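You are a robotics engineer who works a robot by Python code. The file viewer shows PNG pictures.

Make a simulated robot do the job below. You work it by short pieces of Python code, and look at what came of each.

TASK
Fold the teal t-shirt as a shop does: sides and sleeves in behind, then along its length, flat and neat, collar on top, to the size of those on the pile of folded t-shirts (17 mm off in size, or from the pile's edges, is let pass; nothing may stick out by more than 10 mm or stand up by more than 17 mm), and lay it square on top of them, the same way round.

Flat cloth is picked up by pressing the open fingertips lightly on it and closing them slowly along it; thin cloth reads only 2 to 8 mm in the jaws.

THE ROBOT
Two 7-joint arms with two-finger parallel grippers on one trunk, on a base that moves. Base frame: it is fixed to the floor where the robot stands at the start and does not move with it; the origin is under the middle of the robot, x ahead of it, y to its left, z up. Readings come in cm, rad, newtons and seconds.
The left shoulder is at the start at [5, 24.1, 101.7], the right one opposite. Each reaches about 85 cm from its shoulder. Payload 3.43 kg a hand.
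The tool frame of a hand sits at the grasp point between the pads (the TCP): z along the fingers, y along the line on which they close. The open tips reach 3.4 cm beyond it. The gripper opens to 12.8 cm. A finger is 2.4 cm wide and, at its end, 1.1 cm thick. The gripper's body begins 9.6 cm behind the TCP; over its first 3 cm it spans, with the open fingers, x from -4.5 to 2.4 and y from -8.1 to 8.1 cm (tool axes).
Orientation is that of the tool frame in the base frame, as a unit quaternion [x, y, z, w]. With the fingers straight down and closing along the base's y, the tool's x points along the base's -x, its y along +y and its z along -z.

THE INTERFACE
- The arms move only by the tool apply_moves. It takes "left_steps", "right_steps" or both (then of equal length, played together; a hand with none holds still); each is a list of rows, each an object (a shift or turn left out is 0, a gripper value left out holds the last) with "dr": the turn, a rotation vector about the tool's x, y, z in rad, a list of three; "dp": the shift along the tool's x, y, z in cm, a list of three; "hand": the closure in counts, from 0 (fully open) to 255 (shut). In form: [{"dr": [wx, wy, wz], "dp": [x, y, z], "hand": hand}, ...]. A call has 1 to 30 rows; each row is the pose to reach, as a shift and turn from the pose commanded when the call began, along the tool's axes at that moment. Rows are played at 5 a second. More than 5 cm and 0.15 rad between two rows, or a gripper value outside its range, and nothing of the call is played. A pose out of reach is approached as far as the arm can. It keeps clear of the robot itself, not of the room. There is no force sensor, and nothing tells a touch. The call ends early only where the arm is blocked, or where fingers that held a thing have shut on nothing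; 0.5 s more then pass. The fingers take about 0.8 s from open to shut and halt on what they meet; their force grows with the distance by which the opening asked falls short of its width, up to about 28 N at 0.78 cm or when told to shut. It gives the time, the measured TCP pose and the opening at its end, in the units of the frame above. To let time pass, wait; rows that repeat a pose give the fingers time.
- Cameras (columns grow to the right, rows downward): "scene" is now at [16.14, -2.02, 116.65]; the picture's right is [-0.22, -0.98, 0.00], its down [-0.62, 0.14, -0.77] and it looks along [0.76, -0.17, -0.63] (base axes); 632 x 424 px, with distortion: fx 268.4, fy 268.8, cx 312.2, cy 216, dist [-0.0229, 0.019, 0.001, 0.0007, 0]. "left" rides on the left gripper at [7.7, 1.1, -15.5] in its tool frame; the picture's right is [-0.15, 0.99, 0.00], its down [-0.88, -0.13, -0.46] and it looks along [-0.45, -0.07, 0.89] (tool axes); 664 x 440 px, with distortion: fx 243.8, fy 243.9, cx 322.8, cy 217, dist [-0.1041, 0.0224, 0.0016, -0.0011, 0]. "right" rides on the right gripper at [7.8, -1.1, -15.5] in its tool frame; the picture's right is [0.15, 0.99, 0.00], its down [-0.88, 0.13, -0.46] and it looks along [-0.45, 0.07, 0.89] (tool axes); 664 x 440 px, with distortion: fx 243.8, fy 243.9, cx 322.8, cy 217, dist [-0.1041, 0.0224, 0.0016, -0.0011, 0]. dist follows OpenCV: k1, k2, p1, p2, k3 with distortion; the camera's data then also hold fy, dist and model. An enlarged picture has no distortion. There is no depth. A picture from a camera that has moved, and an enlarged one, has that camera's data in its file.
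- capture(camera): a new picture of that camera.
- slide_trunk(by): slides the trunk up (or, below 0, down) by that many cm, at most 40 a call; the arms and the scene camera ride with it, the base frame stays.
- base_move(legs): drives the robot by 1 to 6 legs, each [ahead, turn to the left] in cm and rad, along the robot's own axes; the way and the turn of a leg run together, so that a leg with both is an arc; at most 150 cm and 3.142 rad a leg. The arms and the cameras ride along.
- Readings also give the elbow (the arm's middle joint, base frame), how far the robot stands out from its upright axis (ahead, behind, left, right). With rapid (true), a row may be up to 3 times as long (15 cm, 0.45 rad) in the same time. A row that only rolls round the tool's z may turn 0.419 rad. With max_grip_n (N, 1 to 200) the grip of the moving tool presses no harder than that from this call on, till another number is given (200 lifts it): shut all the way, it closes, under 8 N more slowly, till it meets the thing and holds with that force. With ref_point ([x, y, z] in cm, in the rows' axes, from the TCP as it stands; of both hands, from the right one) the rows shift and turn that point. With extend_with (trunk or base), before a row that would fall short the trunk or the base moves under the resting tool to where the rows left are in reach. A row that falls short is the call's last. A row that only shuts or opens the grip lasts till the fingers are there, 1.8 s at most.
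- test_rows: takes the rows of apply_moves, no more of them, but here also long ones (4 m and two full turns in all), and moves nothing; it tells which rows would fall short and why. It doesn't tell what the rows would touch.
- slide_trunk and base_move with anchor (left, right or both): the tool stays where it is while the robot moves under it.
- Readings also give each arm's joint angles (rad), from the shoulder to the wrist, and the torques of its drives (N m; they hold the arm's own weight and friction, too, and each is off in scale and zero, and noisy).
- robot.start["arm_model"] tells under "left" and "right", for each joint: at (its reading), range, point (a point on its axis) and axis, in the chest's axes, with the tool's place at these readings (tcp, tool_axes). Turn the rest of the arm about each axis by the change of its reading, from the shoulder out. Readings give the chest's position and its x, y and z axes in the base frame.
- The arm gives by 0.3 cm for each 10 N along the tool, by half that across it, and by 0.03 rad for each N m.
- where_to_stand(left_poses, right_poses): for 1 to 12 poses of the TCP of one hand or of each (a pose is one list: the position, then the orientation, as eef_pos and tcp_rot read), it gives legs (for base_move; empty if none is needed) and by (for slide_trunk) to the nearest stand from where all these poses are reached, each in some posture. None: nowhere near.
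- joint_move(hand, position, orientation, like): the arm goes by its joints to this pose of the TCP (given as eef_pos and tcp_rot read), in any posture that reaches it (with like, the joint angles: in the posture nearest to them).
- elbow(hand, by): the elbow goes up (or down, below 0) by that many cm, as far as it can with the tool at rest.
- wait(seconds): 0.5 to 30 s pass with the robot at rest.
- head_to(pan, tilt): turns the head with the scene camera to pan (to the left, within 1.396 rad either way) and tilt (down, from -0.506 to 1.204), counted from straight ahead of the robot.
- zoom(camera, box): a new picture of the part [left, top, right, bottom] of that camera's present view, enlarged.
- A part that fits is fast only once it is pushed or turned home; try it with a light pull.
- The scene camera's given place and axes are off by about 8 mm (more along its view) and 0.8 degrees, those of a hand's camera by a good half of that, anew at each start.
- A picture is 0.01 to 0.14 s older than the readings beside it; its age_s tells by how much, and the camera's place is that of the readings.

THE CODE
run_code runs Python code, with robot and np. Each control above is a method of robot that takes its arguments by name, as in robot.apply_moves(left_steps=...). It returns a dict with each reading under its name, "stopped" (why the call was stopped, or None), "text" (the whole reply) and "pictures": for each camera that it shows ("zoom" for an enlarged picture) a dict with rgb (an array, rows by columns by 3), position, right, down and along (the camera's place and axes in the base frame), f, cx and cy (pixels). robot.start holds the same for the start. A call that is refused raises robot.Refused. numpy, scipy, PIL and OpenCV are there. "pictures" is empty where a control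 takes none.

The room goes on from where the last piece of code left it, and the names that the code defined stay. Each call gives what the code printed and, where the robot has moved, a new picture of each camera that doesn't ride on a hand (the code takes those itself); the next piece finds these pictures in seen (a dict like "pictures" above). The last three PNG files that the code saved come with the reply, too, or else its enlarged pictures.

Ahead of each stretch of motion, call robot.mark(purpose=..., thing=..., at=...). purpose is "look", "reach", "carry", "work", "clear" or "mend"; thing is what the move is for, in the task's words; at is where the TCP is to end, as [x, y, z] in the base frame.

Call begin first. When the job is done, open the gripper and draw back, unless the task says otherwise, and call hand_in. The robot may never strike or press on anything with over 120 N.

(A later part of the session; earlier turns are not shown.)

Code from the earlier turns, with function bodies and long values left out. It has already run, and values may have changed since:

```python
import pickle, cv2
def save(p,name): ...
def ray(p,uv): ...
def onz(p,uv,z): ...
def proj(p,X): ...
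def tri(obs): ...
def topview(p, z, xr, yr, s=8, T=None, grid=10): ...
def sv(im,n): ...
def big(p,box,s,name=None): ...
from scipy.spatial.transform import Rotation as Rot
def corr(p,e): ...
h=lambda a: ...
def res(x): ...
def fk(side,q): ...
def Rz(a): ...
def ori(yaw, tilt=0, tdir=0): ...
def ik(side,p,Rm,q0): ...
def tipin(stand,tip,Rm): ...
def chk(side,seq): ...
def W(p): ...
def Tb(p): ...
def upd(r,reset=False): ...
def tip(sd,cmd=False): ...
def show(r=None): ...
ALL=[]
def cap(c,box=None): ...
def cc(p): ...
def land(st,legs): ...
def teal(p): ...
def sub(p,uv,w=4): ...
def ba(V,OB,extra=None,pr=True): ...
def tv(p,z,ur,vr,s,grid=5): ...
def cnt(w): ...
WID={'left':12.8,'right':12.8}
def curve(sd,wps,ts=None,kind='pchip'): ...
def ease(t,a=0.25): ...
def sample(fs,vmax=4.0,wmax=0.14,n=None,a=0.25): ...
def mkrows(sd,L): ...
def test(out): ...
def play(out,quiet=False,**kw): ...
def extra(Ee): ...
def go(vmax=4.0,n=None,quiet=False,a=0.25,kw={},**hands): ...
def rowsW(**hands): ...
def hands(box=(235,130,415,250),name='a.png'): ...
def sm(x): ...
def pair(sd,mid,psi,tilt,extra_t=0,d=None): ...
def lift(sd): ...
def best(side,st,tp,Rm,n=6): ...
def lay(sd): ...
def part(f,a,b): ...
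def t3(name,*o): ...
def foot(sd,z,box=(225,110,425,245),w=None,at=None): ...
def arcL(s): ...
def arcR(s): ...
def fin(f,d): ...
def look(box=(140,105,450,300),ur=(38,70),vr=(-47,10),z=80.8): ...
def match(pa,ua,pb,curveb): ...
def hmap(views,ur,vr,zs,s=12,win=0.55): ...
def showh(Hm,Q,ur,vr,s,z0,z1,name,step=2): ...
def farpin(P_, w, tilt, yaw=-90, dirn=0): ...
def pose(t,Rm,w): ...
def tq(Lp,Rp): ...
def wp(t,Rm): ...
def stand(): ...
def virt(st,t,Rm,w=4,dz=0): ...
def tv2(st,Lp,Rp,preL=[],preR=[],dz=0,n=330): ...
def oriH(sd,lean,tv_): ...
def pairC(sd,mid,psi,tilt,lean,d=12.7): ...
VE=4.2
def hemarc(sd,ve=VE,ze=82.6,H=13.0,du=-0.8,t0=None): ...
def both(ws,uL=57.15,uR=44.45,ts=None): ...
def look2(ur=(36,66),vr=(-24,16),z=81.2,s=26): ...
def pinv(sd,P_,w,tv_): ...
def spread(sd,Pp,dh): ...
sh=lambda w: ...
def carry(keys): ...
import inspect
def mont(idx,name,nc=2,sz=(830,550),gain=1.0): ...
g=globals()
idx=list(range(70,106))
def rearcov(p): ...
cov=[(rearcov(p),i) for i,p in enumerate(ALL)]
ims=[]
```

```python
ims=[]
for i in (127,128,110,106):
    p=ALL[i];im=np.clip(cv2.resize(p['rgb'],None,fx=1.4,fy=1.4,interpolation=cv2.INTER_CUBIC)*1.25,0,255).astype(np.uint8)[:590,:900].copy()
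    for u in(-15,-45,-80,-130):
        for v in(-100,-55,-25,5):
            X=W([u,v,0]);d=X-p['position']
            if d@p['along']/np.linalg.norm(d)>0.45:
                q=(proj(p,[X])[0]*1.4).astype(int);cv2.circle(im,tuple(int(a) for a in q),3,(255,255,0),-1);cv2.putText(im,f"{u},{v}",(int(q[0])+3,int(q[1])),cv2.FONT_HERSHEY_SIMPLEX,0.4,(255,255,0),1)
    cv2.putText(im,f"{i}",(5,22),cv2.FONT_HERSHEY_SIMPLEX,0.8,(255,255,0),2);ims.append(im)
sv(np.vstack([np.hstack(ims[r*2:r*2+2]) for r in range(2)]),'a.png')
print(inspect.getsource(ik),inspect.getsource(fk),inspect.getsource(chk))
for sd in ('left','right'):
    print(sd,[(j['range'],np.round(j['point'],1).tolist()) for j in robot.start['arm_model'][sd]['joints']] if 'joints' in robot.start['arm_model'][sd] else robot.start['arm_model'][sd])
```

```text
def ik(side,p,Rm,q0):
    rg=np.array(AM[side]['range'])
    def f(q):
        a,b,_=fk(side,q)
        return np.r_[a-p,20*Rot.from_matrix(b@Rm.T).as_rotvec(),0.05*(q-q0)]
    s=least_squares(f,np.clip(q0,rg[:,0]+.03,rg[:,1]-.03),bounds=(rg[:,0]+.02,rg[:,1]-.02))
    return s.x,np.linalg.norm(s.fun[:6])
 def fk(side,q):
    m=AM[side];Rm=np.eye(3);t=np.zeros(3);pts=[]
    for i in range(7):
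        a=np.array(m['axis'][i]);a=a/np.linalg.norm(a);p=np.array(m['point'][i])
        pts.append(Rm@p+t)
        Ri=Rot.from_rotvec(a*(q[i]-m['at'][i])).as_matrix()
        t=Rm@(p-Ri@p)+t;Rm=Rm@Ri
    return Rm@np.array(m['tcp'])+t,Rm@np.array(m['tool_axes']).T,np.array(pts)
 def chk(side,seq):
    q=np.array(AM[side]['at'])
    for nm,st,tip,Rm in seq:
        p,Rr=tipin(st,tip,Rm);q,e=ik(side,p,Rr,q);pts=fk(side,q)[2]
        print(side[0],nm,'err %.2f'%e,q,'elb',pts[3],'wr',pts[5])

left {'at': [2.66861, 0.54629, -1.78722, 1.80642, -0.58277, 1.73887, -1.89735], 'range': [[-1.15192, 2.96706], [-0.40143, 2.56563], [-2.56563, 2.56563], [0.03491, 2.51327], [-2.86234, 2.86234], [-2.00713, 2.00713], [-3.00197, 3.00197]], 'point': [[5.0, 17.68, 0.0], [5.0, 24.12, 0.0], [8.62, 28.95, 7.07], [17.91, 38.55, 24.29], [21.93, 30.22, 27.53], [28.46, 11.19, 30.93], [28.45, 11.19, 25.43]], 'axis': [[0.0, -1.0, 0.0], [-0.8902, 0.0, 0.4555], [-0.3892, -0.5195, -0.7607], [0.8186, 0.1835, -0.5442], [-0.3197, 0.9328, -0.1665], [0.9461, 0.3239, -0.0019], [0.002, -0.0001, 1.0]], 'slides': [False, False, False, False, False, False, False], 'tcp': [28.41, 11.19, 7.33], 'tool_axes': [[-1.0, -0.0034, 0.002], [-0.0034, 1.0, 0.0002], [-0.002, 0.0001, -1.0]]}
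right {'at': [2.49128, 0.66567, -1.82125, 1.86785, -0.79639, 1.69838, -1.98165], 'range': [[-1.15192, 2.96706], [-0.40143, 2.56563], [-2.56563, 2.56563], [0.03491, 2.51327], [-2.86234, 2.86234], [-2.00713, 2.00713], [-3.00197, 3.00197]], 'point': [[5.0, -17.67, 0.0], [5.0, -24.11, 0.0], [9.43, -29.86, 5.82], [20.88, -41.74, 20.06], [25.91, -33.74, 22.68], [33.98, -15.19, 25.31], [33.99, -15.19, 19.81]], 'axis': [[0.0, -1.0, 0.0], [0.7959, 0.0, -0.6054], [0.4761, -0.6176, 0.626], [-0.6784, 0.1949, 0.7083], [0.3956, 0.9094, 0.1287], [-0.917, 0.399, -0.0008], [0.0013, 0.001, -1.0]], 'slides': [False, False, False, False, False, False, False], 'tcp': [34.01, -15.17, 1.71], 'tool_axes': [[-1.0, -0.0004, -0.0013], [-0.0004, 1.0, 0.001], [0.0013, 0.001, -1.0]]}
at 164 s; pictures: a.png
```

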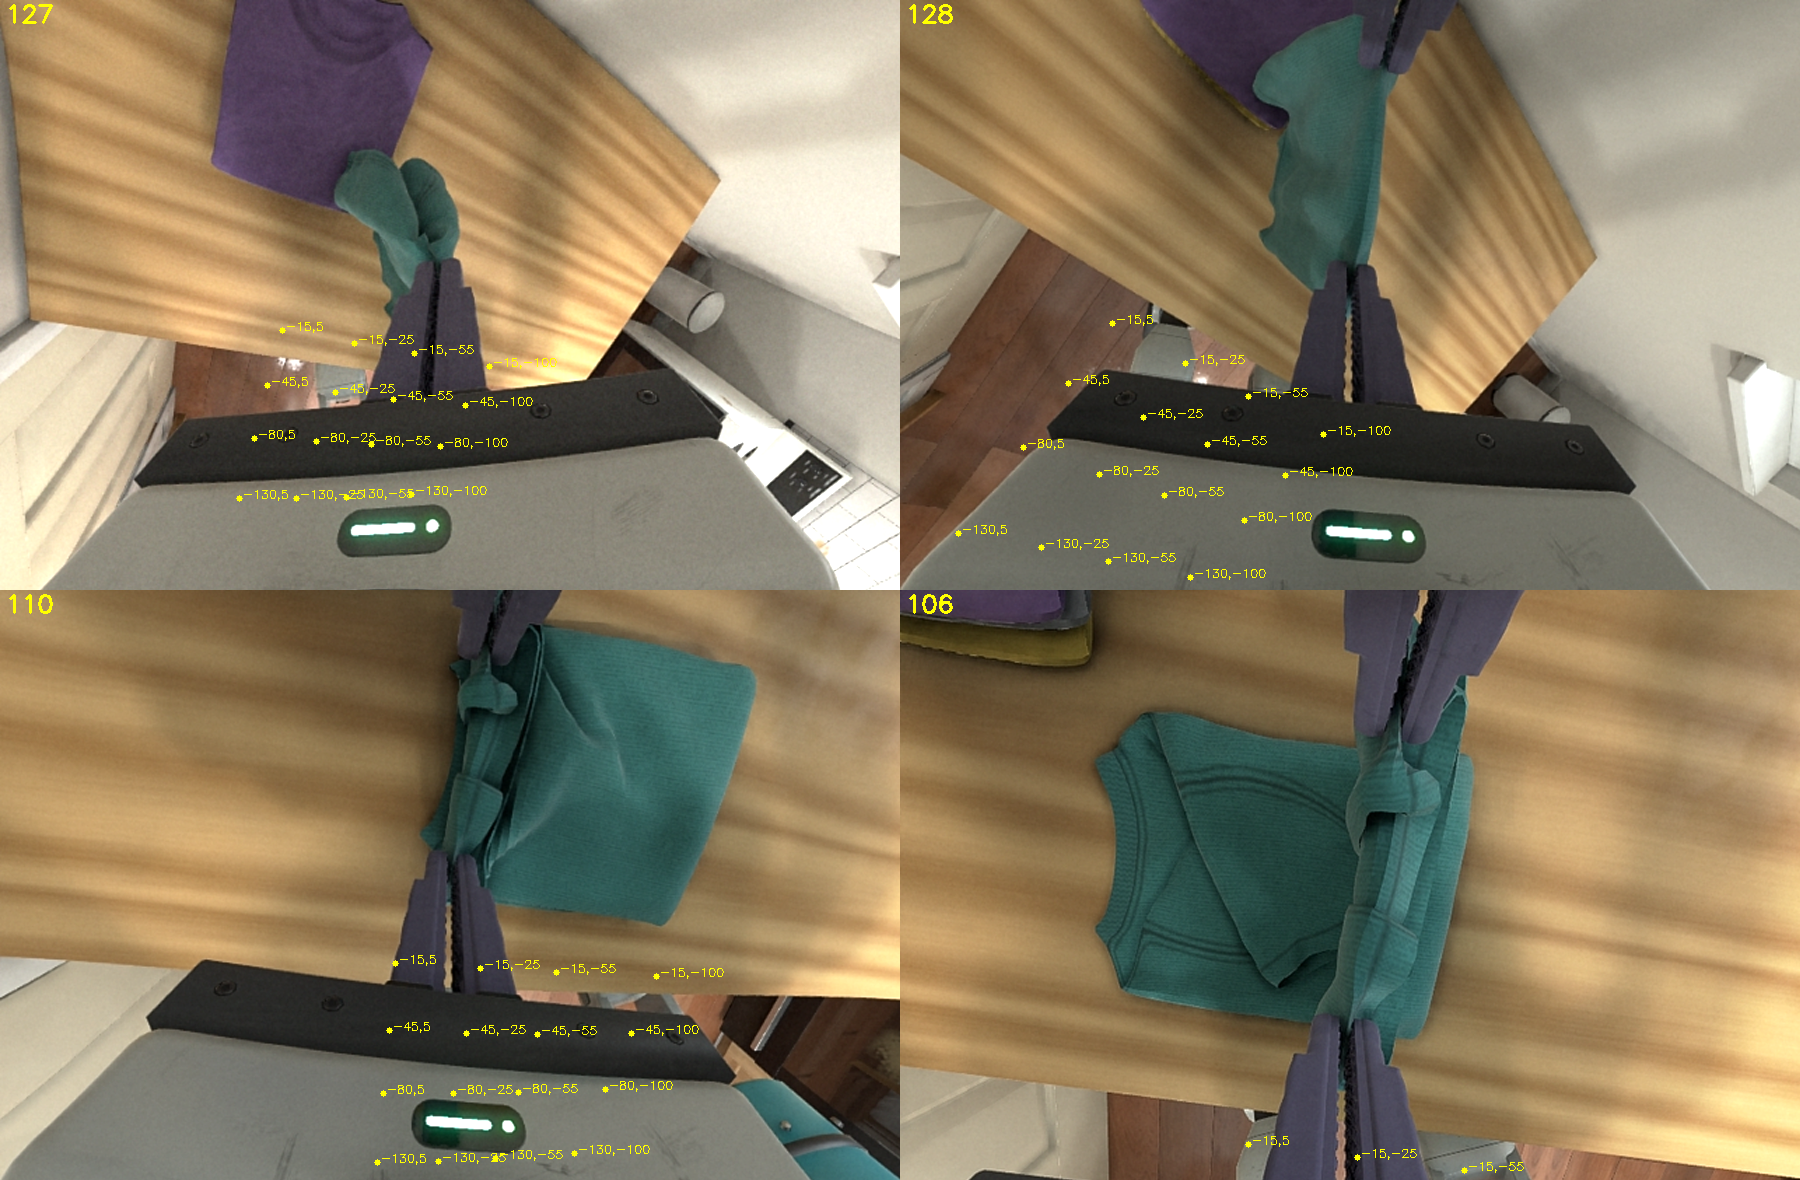

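```python
K4=[(0,(70.3,14.1,96.4),90,62,9,0),(0.35,(73,14,102.3),90,59,9,0),(0.7,(72.5,12,107.5),93,52,8.5,0),(1,(68,7,109.5),102,42,8,0)]
fs=carry(K4);out=sample(fs,vmax=3.2);r=test(out)
if 'every row' in r['text']:
    robot.mark(purpose='mend',thing='teal t-shirt',at=list(W((66,7,112))))
    play(out)
    pl=cap('left');pr=cap('right');ps=cap('scene')
    sv(np.hstack([pl['rgb'],pr['rgb']]),'a.png')
```

```text
TEST 11 rows: every row is in reach
t 169.6 stopped None stand [ 14.11 -22.13] 23.7 chest z 110.87 out [63.0, 28.0, 42.0, 35.0]
  left tip [ 66.6   13.32 109.58] cmd [ 66.68  13.21 109.5 ] w 0.25 elb [ 19.31  18.15 135.8 ] q [ 2.65  0.38 -2.54  1.65 -0.85  0.58  2.1 ] tq [10.97 -0.36  4.72 -5.18 -0.13 -0.72 -0.04]
  right tip [ 69.24   0.83 109.49] cmd [ 69.32   0.79 109.5 ] w 0.47 elb [ 53.38 -36.67 128.7 ] q [ 2.21  0.23 -1.78  1.55 -1.68  1.33 -0.08] tq [12.47 -0.01  5.5  -3.4  -0.74  0.04  0.01]
at 170 s; pictures: scene, a.png
```

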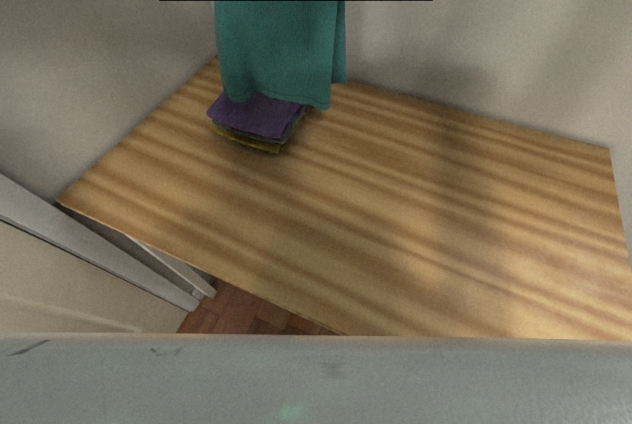

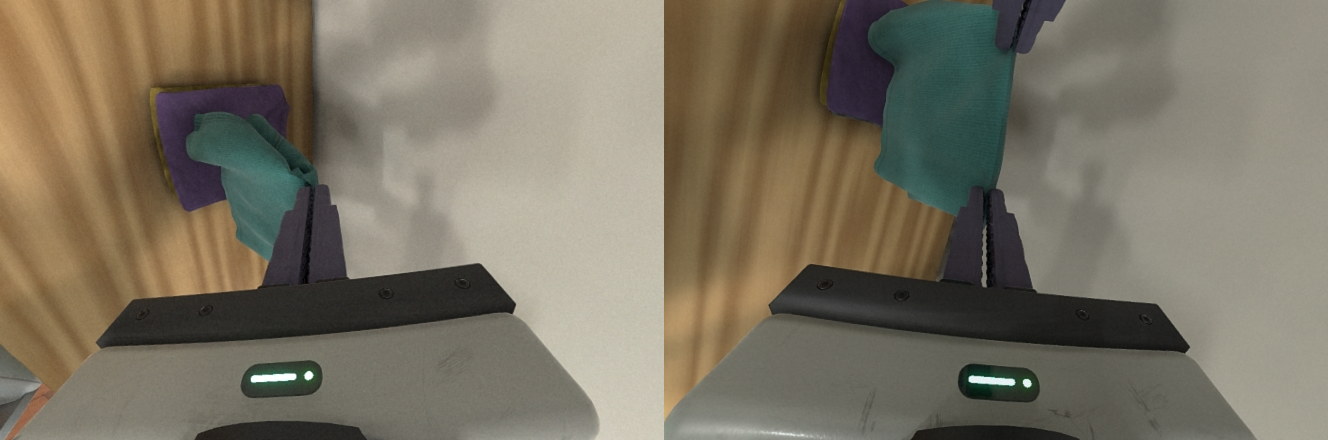

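```python
zl=cap('left',(150,80,370,270)); zr=cap('right',(170,0,400,230)); zs=cap('scene',(180,0,400,160))
sv(np.clip(np.hstack([zl['rgb'],zr['rgb']])*1.35,0,255).astype(np.uint8),'a.png')
big(zs,(0,0,632,421),2,'c.png')
stB=(-6,-26,0)
def pp(mid,tilt,lean=8,d=12.7,psi=90,w=0):
    return [pairC(sd,mid,psi,tilt,lean,d)+(w,) for sd in('left','right')]
def tst(st,L,dz=0):
    P_=[pp(*x) for x in L]
    return tv2(st,[p[0] for p in P_],[p[1] for p in P_],dz=dz)
print(tst(stB,[((42,-26,107),25),((31,-26,103),10),((31,-26,99),5),((40,-26,94),0),((51,-26,82),-10)]))
print(tst(stB,[((42,-26,107),25),((42,-26,90),35),((34,-26,84),55),((33,-26,80),65)]))
```

```text
every row is in reach
left hand would fall short: row 3, 4 (row 3: joint 4, 5, 7 at its end (1 is at the shoulder); short by 4.5 cm and 0.14 rad; the last pose is in reach with the trunk  | right hand would fall short: row 3, 4 (row 3: joint 4 at its end (1 is at the shoulder); short by 2.5 cm and 0.07 rad; no clear posture reaches the last pose from he
at 172 s; pictures: scene, a.png, c.png
```

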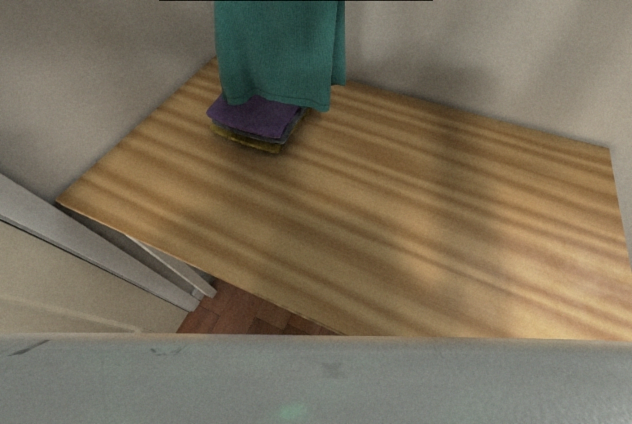

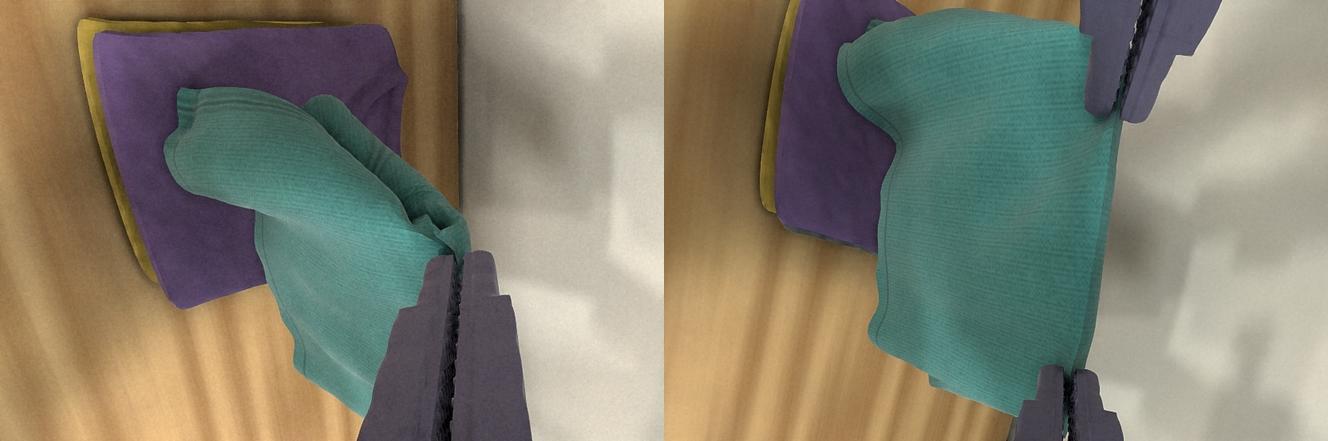

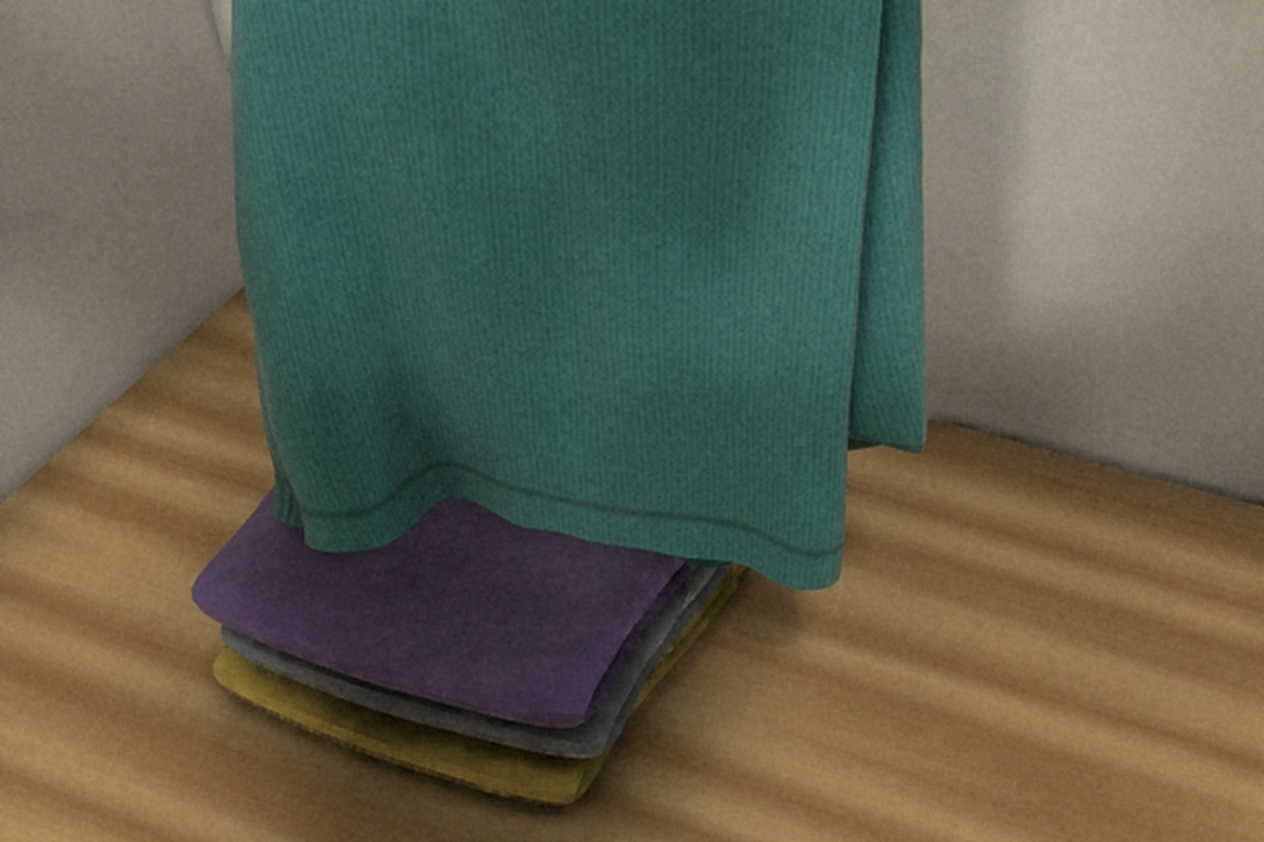

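```python
for u0 in (-10,-14,-18,-22):
    for dz in (0,8):
        st=(u0,-26,0)
        print(u0,dz,'lay:',tst(st,[((42,-26,107),25),((31,-26,103),10),((31,-26,99),5),((40,-26,94),5),((51,-26,82),10)],dz=dz)[:150])
        print('     sand:',tst(st,[((42,-26,107),25),((42,-26,90),35,8,14.5),((34,-26,84),55,8,14.5),((30.5,-26,80),65,8,14.5),((34,-26,79.5),70,8,14.5)],dz=dz)[:330])
```

```text
-10 0 lay: every row is in reach
     sand: left hand would fall short: row 3, 4, 5 (row 3: joint 5, 7 at its end (1 is at the shoulder); short by 3.4 cm and 0.105 rad; another posture of the arm reaches the l | right hand would fall short: row 4, 5 (row 4: joint 3, 5 at its end (1 is at the shoulder); short by 2.0 cm and 0.052 rad; another posture of the arm reaches the 
-10 8 lay: every row is in reach
     sand: left hand would fall short: row 3, 4, 5 (row 3: joint 5, 7 at its end (1 is at the shoulder); short by 6.1 cm and 0.192 rad; another posture of the arm reaches the l | right hand would fall short: row 3, 4, 5 (row 3: joint 3, 5 at its end (1 is at the shoulder); short by 1.3 cm and 0.052 rad; the last pose is in reach with the t
-14 0 lay: every row is in reach
     sand: left hand would fall short: row 3, 4, 5 (row 3: joint 5, 7 at its end (1 is at the shoulder); short by 2.5 cm and 0.087 rad; another posture of the arm reaches the l | right hand would fall short: row 4, 5 (row 4: joint 3, 5 at its end (1 is at the shoulder); short by 2.9 cm and 0.087 rad; another posture of the arm reaches the 
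-14 8 lay: every row is in reach
     sand: left hand would fall short: row 3, 4, 5 (row 3: joint 5, 7 at its end (1 is at the shoulder); short by 5.1 cm and 0.175 rad; another posture of the arm reaches the l | right hand would fall short: row 3, 4, 5 (row 3: joint 3, 5 at its end (1 is at the shoulder); short by 1.3 cm and 0.052 rad; another posture of the arm reaches t
-18 0 lay: every row is in reach
     sand: left hand would fall short: row 3, 4, 5 (row 3: joint 5, 7 at its end (1 is at the shoulder); short by 1.7 cm and 0.052 rad; another posture of the arm reaches the l | right hand would fall short: row 4, 5 (row 4: joint 3, 5 at its end (1 is at the shoulder); short by 3.0 cm and 0.087 rad; another posture of the arm reaches the 
-18 8 lay: left hand would fall short: row 5 (row 5: the arm is stretched; short by 0.5 cm and 0.0 rad; the last pose is in reach with the trunk moved by -5.0 cm
     sand: left hand would fall short: row 3, 4, 5 (row 3: joint 5, 7 at its end (1 is at the shoulder); short by 4.3 cm and 0.14 rad; another posture of the arm reaches the la | right hand would fall short: row 3, 4, 5 (row 3: joint 3, 5 at its end (1 is at the shoulder); short by 1.3 cm and 0.052 rad; another posture of the arm reaches t
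-22 0 lay: left hand would fall short: row 5 (row 5: the arm is stretched; short by 6.3 cm and 0.035 rad; no clear posture reaches the last pose from here; it do
     sand: left hand would fall short: row 3, 4, 5 (row 3: joint 5, 7 at its end (1 is at the shoulder); short by 0.9 cm and 0.035 rad; another posture of the arm reaches the l | right hand would fall short: row 4, 5 (row 4: joint 3, 5 at its end (1 is at the shoulder); short by 3.5 cm and 0.105 rad; another posture of the arm reaches the 
-22 8 lay: left hand would fall short: row 5 (row 5: the arm is stretched; short by 6.7 cm and 0.035 rad; no clear posture reaches the last pose from here; it do
     sand: left hand would fall short: row 3, 4, 5 (row 3: joint 5, 7 at its end (1 is at the shoulder); short by 3.4 cm and 0.105 rad; another posture of the arm reaches the l | right hand would fall short: row 3, 4, 5 (row 3: joint 3, 5 at its end (1 is at the shoulder); short by 1.0 cm and 0.035 rad; another posture of the arm reaches t
at 172 s; pictures: scene
```

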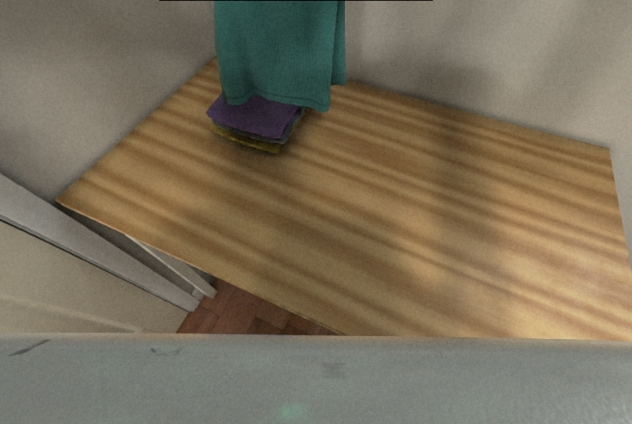

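```python
for u0 in (-8,-14,-18):
    for dz in (-8,-14,-20):
        st=(u0,-26,0)
        print(u0,dz,'lay:',tst(st,[((42,-26,107),25),((31,-26,103),10),((31,-26,99),5),((40,-26,94),5),((51,-26,82),10)],dz=dz)[:200])
        print('     sand:',tst(st,[((42,-26,100),25),((42,-26,90),35,8,14.5),((34,-26,84),55,8,14.5),((30.5,-26,80),62,8,14.5),((34,-26,79.5),65,8,14.5)],dz=dz)[:330])
```

```text
-8 -8 lay: every row is in reach
     sand: left hand would fall short: row 3, 4, 5 (row 3: joint 4, 7 at its end (1 is at the shoulder); short by 3.0 cm and 0.087 rad; the last pose is in reach with the trunk | right hand would fall short: row 3, 4, 5 (row 3: joint 4 at its end (1 is at the shoulder); short by 3.2 cm and 0.105 rad; the last pose is in reach with the trun
-8 -14 lay: every row is in reach
     sand: left hand would fall short: row 3, 4, 5 (row 3: joint 6, 7 at its end (1 is at the shoulder); short by 3.9 cm and 0.122 rad; the last pose is in reach with the trunk | right hand would fall short: row 3, 4, 5 (row 3: joint 4 at its end (1 is at the shoulder); short by 2.6 cm and 0.087 rad; the last pose is in reach with the trun
-8 -20 lay: every row is in reach
     sand: left hand would fall short: row 3, 4, 5 (row 3: joint 6, 7 at its end (1 is at the shoulder); short by 5.1 cm and 0.157 rad; the last pose is in reach with the trunk | right hand would fall short: row 3, 4, 5 (row 3: joint 4 at its end (1 is at the shoulder); short by 1.0 cm and 0.035 rad; the last pose is in reach with the trun
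-14 -8 lay: every row is in reach
     sand: left hand would fall short: row 4, 5 (row 4: joint 5, 7 at its end (1 is at the shoulder); short by 5.0 cm and 0.122 rad; another posture of the arm reaches the last
-14 -14 lay: every row is in reach
     sand: left hand would fall short: row 4, 5 (row 4: joint 4, 7 at its end (1 is at the shoulder); short by 3.3 cm and 0.07 rad; another posture of the arm reaches the last  | right hand would fall short: row 4 (row 4: joint 4 at its end (1 is at the shoulder); short by 3.5 cm and 0.087 rad; another posture of the arm reaches the last p
-14 -20 lay: every row is in reach
     sand: left hand would fall short: row 4 (row 4: joint 4, 6, 7 at its end (1 is at the shoulder); short by 2.6 cm and 0.052 rad; another posture of the arm reaches the last | right hand would fall short: row 4, 5 (row 4: joint 4 at its end (1 is at the shoulder); short by 2.8 cm and 0.052 rad; the last pose is in reach with the trunk m
-18 -8 lay: every row is in reach
     sand: left hand would fall short: row 4, 5 (row 4: joint 5, 7 at its end (1 is at the shoulder); short by 4.2 cm and 0.105 rad; another posture of the arm reaches the last
-18 -14 lay: left hand would fall short: row 5 (row 5: joint 4 at its end (1 is at the shoulder); short by 1.1 cm and 0.0 rad; the last pose is in reach with the trunk moved by 5 | right hand would fall short: row
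     sand: left hand would fall short: row 4, 5 (row 4: joint 5, 7 at its end (1 is at the shoulder); short by 1.3 cm and 0.035 rad; another posture of the arm reaches the last
-18 -20 lay: left hand would fall short: row 5 (row 5: the arm is stretched; short by 7.2 cm and 0.035 rad; the last pose is in reach with the trunk moved by 10.0 cm; with extend | right hand would fall short: row
     sand: every row is in reach
at 172 s; pictures: scene
```

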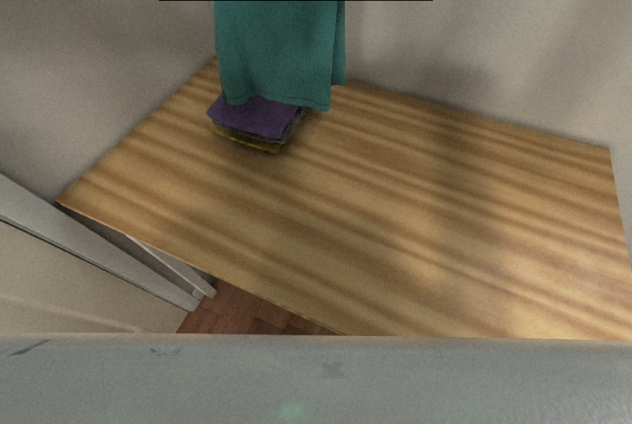

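```python
for u0 in (5,8,10):
    for dz in (0,6):
        st=(u0,-24,0);v0=-24
        print(u0,dz,'lay:',tst(st,[((55,v0,109),25),((42,v0,106),0),((31,v0,103),-18),((32,v0,99),-20),((40,v0,94),-20),((51,v0,82),-25)],dz=dz)[:330])
        print('     ends:',tst(st,[((55,v0,100),20),((48,v0,85),0),((36,v0,81),0,7,15),((33,v0,82),-10,7,15),((50,v0,90),0,7,15),((72,v0,80.5),0,7,15)],dz=dz)[:330])
```

```text
5 0 lay: every row is in reach
     ends: left hand would fall short: row 6 (row 6: the arm is stretched; short by 2.1 cm and 0.0 rad; no clear posture reaches the last pose from here; it does with the base  | right hand would fall short: row 6 (row 6: the arm is stretched; short by 2.2 cm and 0.0 rad; no clear posture reaches the last pose from here; it does with the b
5 6 lay: every row is in reach
     ends: left hand would fall short: row 6 (row 6: the arm is stretched; short by 2.9 cm and 0.0 rad; no clear posture reaches the last pose from here; it does with the base  | right hand would fall short: row 6 (row 6: the arm is stretched; short by 2.8 cm and 0.0 rad; no clear posture reaches the last pose from here; it does with the b
8 0 lay: every row is in reach
     ends: every row is in reach
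8 6 lay: every row is in reach
     ends: left hand would fall short: row 4 (row 4: joint 6, 7 at its end (1 is at the shoulder); short by 1.2 cm and 0.07 rad; another posture of the arm reaches the last pos
10 0 lay: every row is in reach
     ends: every row is in reach
10 6 lay: every row is in reach
     ends: left hand would fall short: row 4, 5 (row 4: joint 6, 7 at its end (1 is at the shoulder); short by 2.6 cm and 0.175 rad; another posture of the arm reaches the last
at 172 s; pictures: scene
```

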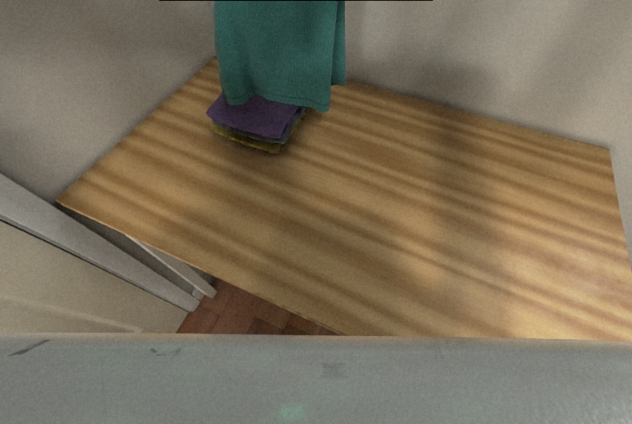

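```python
robot.mark(purpose='mend',thing='teal t-shirt',at=list(W((31,-22,106))))
r=robot.base_move(legs=[[-7.2,-np.radians(23.7)]]);upd(r,True);show()
WID['left']=WID['right']=0
mid=(tip('left')+tip('right'))/2;e=tip('left')-tip('right');psi=np.degrees(np.arctan2(e[1],e[0]));print(mid,psi,np.linalg.norm(e))
VC=-22.0
K5=[(0,tuple(mid),psi,42,8,0),(0.3,(54,-20,108.5),85,25,8,0),(0.62,(41.5,VC,106),89,0,8,0),(0.86,(33,VC,103.5),90,-16,8,0),(1,(31,VC,101),90,-19,8,0)]
fs=carry(K5);out=sample(fs,vmax=3.2);r=test(out)
if 'every row' in r['text']:
    play(out)
    pl=cap('left');pr=cap('right');ps=cap('scene')
    sv(np.hstack([pl['rgb'],pr['rgb']]),'a.png')
```

```text
t 174.3 stopped None stand [  7.67 -23.03] -0.3 chest z 110.88 out [63.0, 28.0, 42.0, 35.0]
  left tip [ 69.24 -12.18 109.61] cmd [ 69.24 -12.18 109.61] w 0.25 elb [ 27.89  11.2  135.8 ] q [ 2.64  0.38 -2.53  1.64 -0.85  0.58  2.09] tq [10.65 -0.66  4.11 -5.36 -0.27 -0.87 -0.07]
  right tip [ 66.59 -24.63 109.5 ] cmd [ 66.59 -24.63 109.5 ] w 0.47 elb [ 37.1  -52.51 128.7 ] q [ 2.21  0.23 -1.78  1.55 -1.68  1.33 -0.08] tq [12.23  0.41  5.6  -3.68 -0.86 -0.18  0.07]
[ 67.92 -18.41 109.55] 77.98921367402255 12.72697900105979
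TEST 19 rows: every row is in reach
t 178.5 stopped None stand [  7.65 -23.03] -0.4 chest z 110.83 out [38.0, 28.0, 45.0, 44.0]
  left tip [ 30.96 -15.65 100.98] cmd [ 31.   -15.65 101.  ] w 0.25 elb [ 28.53  15.05 133.3 ] q [ 2.56  0.53 -2.08  2.1  -0.43  1.29  2.72] tq [ 7.81  0.08  4.07 -3.7   0.32  0.   -0.01]
  right tip [ 30.98 -28.33 100.96] cmd [ 31.   -28.35 101.  ] w 0.4 elb [ 36.34 -61.83 123.7 ] q [ 2.06  0.55 -1.55  2.05 -0.73  1.5  -0.03] tq [ 9.21 -1.4   5.15 -3.16  0.52 -0.03 -0.07]
at 179 s; pictures: scene, a.png
```

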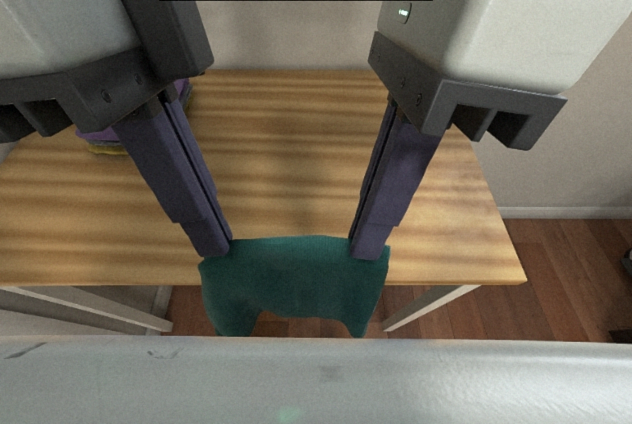

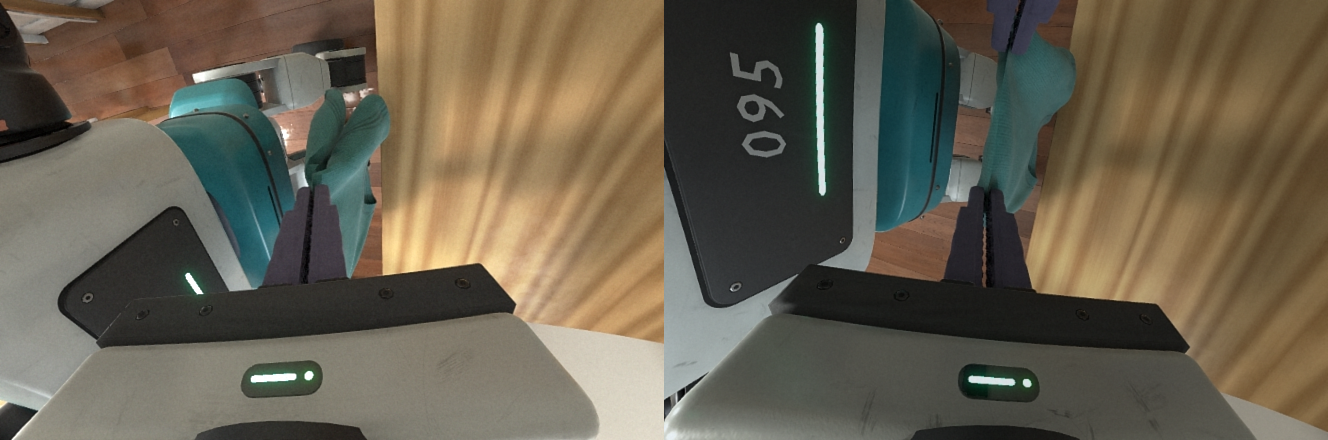

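```python
zl=cap('left',(250,70,450,290)); zr=cap('right',(270,10,470,230)); zs=cap('scene',(180,210,420,350))
sv(np.clip(np.hstack([zl['rgb'],zr['rgb']])*1.35,0,255).astype(np.uint8),'a.png')
im=big(zs,(0,0,632,421),2);sv(np.clip(im*1.5,0,255).astype(np.uint8),'c.png')
pl=cap('left');pr=cap('right')
print('edge',Tb(onz(cc(pl),[(378,100)],79.8)[0]),Tb(onz(cc(pr),[(1054-664,130)],79.8)[0]))
print('sh',[Tb(onz(cc(pl),[(389,115)],z)[0]) for z in (81,83,85)],[Tb(onz(cc(pr),[(1076-664,75)],z)[0]) for z in (81,83,85)])
```

```text
edge [ 33.8  -11.93  79.8 ] [ 34.37 -20.59  79.8 ]
sh [array([ 35.44, -13.83,  81.  ]), array([ 35.6 , -13.35,  83.  ]), array([ 35.76, -12.87,  85.  ])] [array([ 35.91, -12.67,  81.  ]), array([ 35.94, -13.2 ,  83.  ]), array([ 35.97, -13.74,  85.  ])]
at 180 s; pictures: a.png, c.png
```

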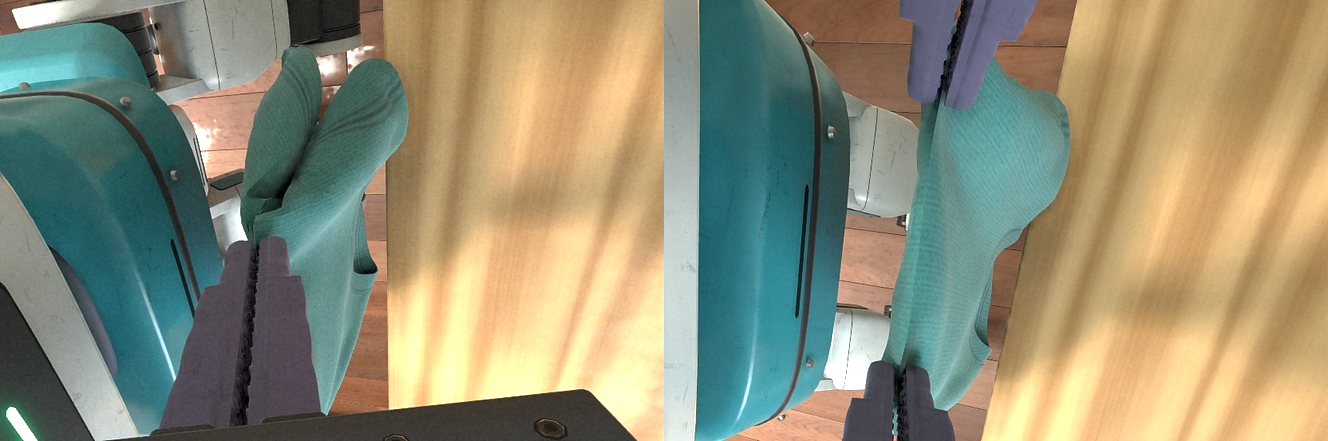

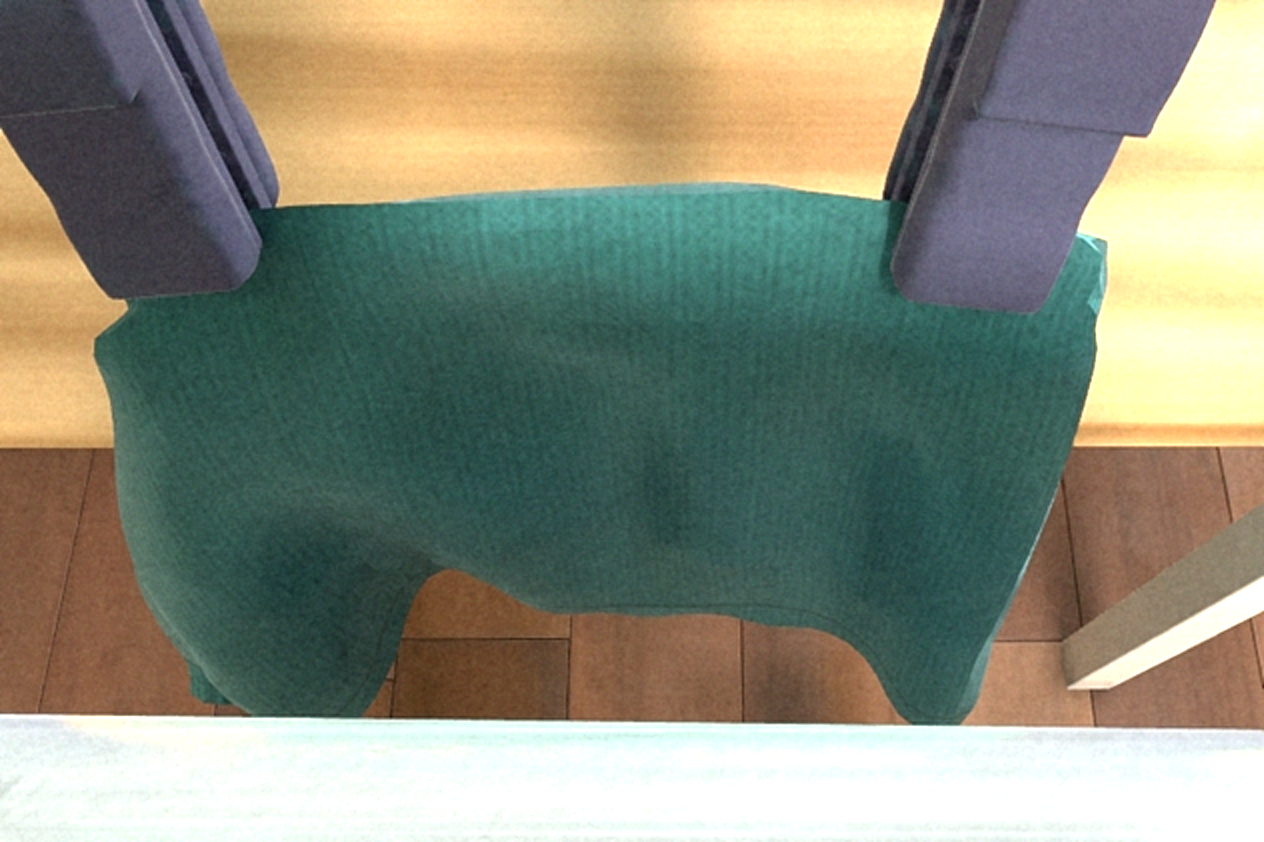

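```python
K6=[(0,(31,VC,101),90,-19,8,0),(0.1,(29.6,VC,98.8),90,-20,8,0),(0.22,(30.6,VC,95.4),90,-20,8,0),(0.38,(35,VC,94.2),90,-21,8,0),(0.6,(41,VC,92),90,-22,8,0),(0.82,(46,VC,87),90,-24,8,0),(1,(48.6,VC,82.4),90,-25,8,0)]
fs=carry(K6);out=sample(fs,vmax=2.2);r=test(out)
if 'every row' in r['text']:
    robot.mark(purpose='mend',thing='teal t-shirt',at=list(W((50,VC,85.4))))
    play(out)
    pl=cap('left');pr=cap('right')
    sv(np.hstack([pl['rgb'],pr['rgb']]),'a.png')
    zs=cap('scene',(200,160,420,320));big(zs,(0,0,632,421),2,'c.png');sv(tv(zs,81,(26,56),(-38,-4),30),'b.png')
```

```text
TEST 21 rows: every row is in reach
t 184.7 stopped None stand [  7.65 -23.03] -0.4 chest z 110.82 out [58.0, 28.0, 39.0, 39.0]
  left tip [ 48.59 -15.66  82.39] cmd [ 48.6  -15.65  82.4 ] w 0.25 elb [ 41.4    8.26 119.2 ] q [ 1.89  0.29 -2.23  1.39 -0.68  1.31  2.33] tq [14.08  0.03  5.41 -2.1   0.4   0.21  0.04]
  right tip [ 48.6  -28.35  82.42] cmd [ 48.6  -28.35  82.4 ] w 0.4 elb [ 42.06 -55.67 112.1 ] q [ 1.63  0.33 -1.8   1.34 -1.03  1.51 -0.61] tq [13.82 -1.68  6.3  -1.02  0.58  0.31 -0.08]
at 185 s; pictures: scene, a.png, c.png, b.png
```

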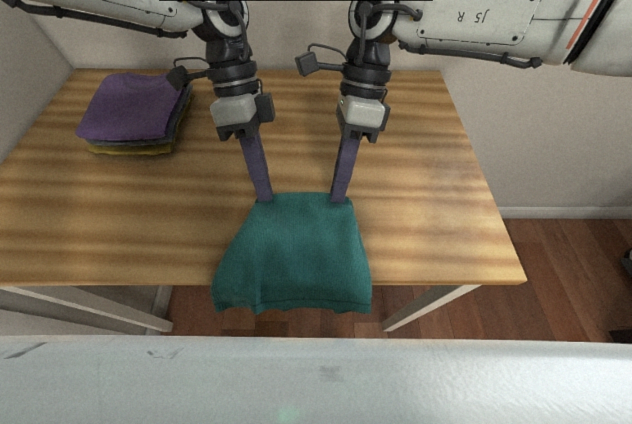

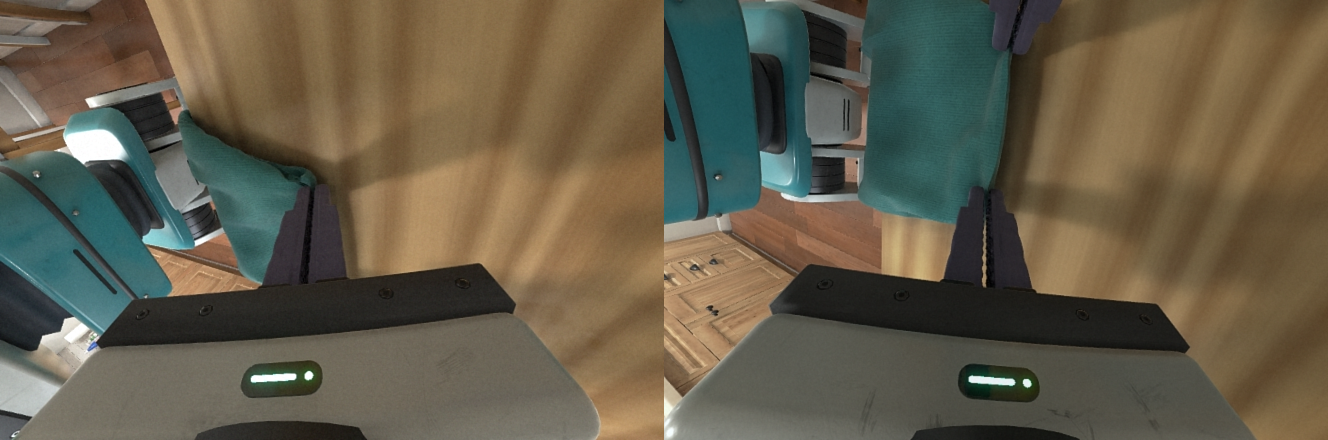

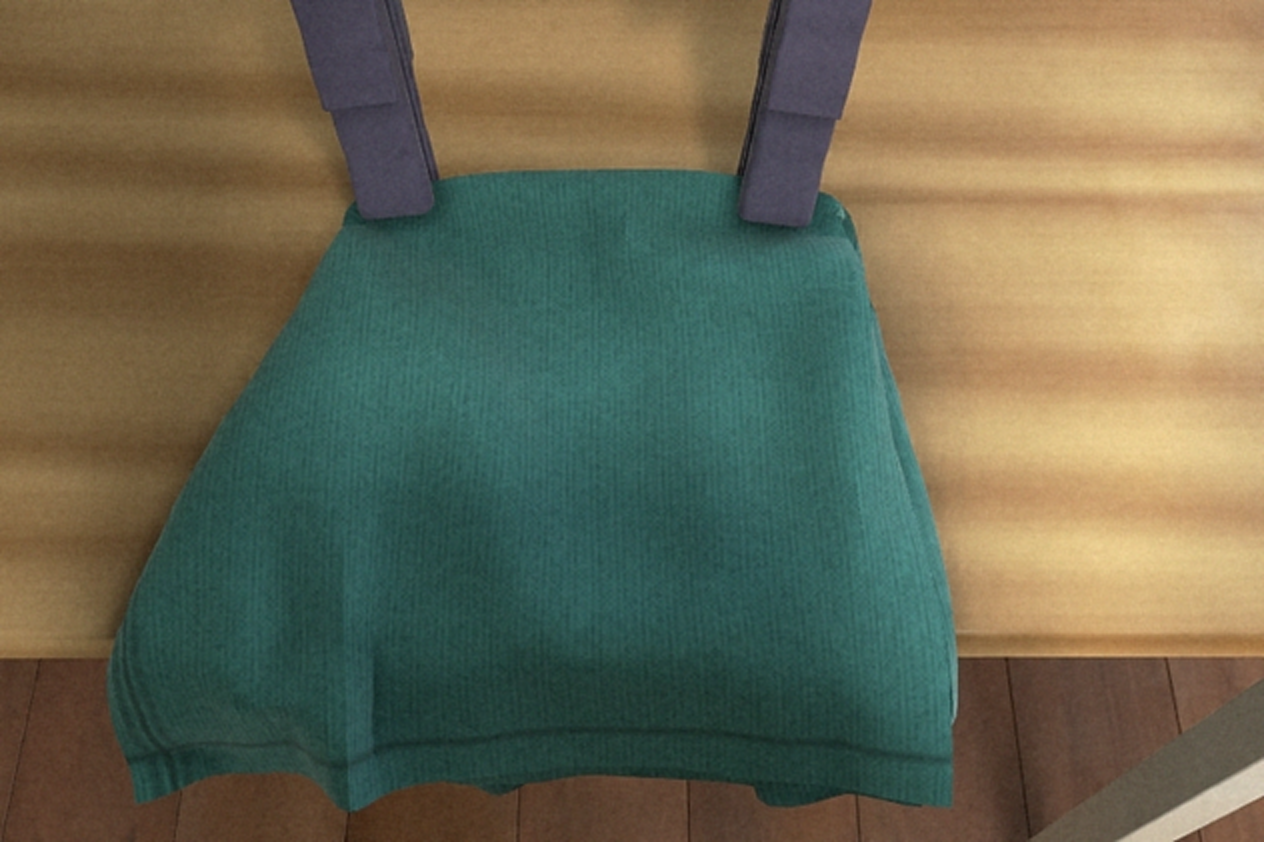

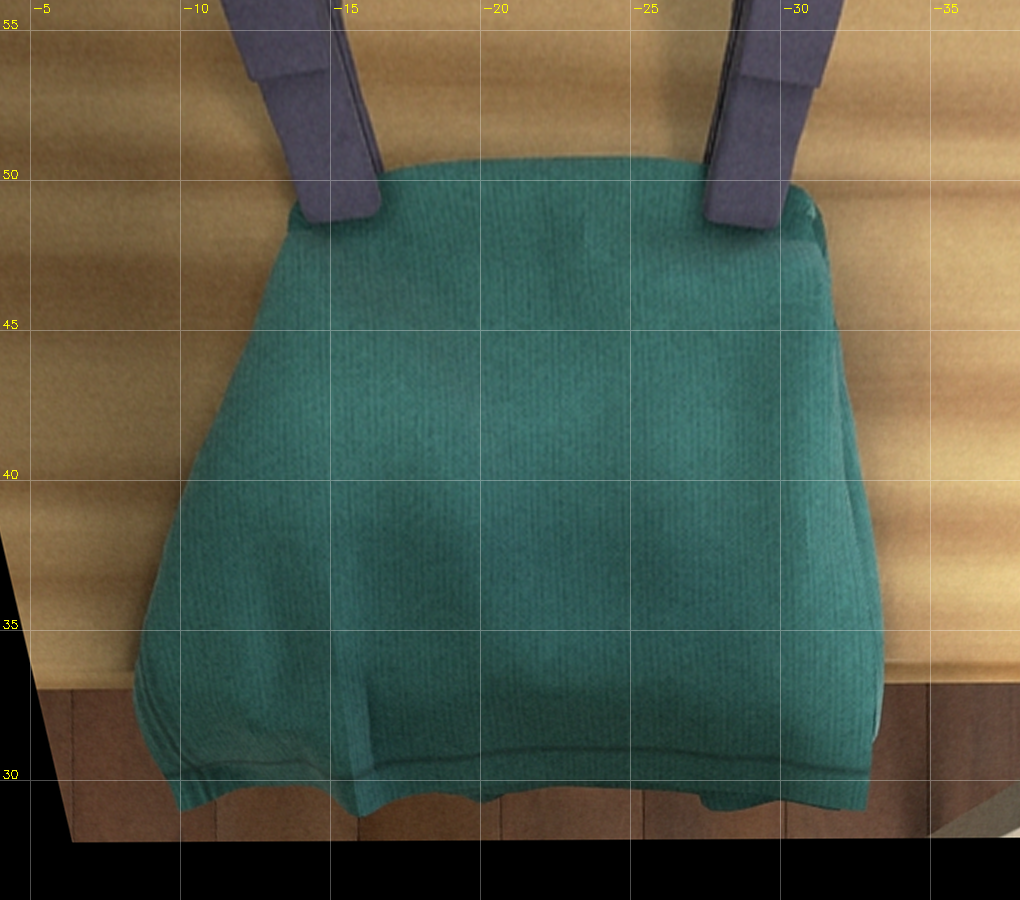

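```python
def side(sd,yaw,lean,fw=0):
    # fingers leaning inward by lean, rolled by yaw, then tilted forward by fw about v
    Rm=ori(yaw,lean,-90 if sd=='left' else 90)
    return Rot.from_rotvec(np.array([0,-1.,0])*np.radians(fw)).as_matrix()@Rm
for yl,yl2 in ((180,270),(180,300),(0,170)):
    L=[((46,-14,88),side('left',240 if yl else 200,15,-15),3),((36,-8,88),side('left',200 if yl else 90,35),6),((30.3,-7,85),side('left',yl,52),6),((30.3,-12,80),side('left',yl,52),6),
       ((36,-12,94),side('left',yl+(yl2-yl)*.3,55),0),((50,-12,100),side('left',yl+(yl2-yl)*.55,55),0),((64,-12,94),side('left',yl+(yl2-yl)*.8,48),0),((70,-12,83),side('left',yl2,40),0)]
    for yr,yr2 in ((0,-170),):
        R_=[((46,-30,88),side('right',-70,15,-15),3),((36,-36,88),side('right',-30,35),6),((29.8,-36,85),side('right',yr,52),6),((29.8,-31,80),side('right',yr,52),6),
       ((36,-31,94),side('right',yr+(yr2-yr)*.3,55),0),((50,-31,100),side('right',yr+(yr2-yr)*.55,55),0),((64,-31,94),side('right',yr+(yr2-yr)*.8,48),0),((70,-31,83),side('right',yr2,40),0)]
        try:
            print(yl,yl2,robot.test_rows(left_steps=mkrows('left',[pose(*x) for x in L]))['text'][:400])
            print('R',robot.test_rows(right_steps=mkrows('right',[pose(*x) for x in R_]))['text'][:400])
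        except Exception as e: print(e)
zr=cap('right',(150,0,380,240));zl=cap('left',(150,90,350,290))
sv(np.clip(np.hstack([zl['rgb'],zr['rgb']])*1.35,0,255).astype(np.uint8),'a.png')
```

```text
180 270 every row is in reach
R right hand would fall short: row 3, 4 (row 3: joint 4 at its end (1 is at the shoulder); short by 4.9 cm and 0.401 rad; another posture of the arm reaches the last pose; with extend_with the robot looks for a place from which the rows are in reach)
180 300 every row is in reach
R right hand would fall short: row 3, 4 (row 3: joint 4 at its end (1 is at the shoulder); short by 4.9 cm and 0.401 rad; another posture of the arm reaches the last pose; with extend_with the robot looks for a place from which the rows are in reach)
0 170 left hand would fall short: row 2, 3, 4, 5, 6, 7 (row 2: joint 3, 7 at its end (1 is at the shoulder); short by 6.1 cm and 1.92 rad; another posture of the arm reaches the last pose; with extend_with the robot looks for a place from which the rows are in reach)
R right hand would fall short: row 3, 4 (row 3: joint 4 at its end (1 is at the shoulder); short by 4.9 cm and 0.401 rad; another posture of the arm reaches the last pose; with extend_with the robot looks for a place from which the rows are in reach)
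at 189 s; pictures: scene, a.png
```

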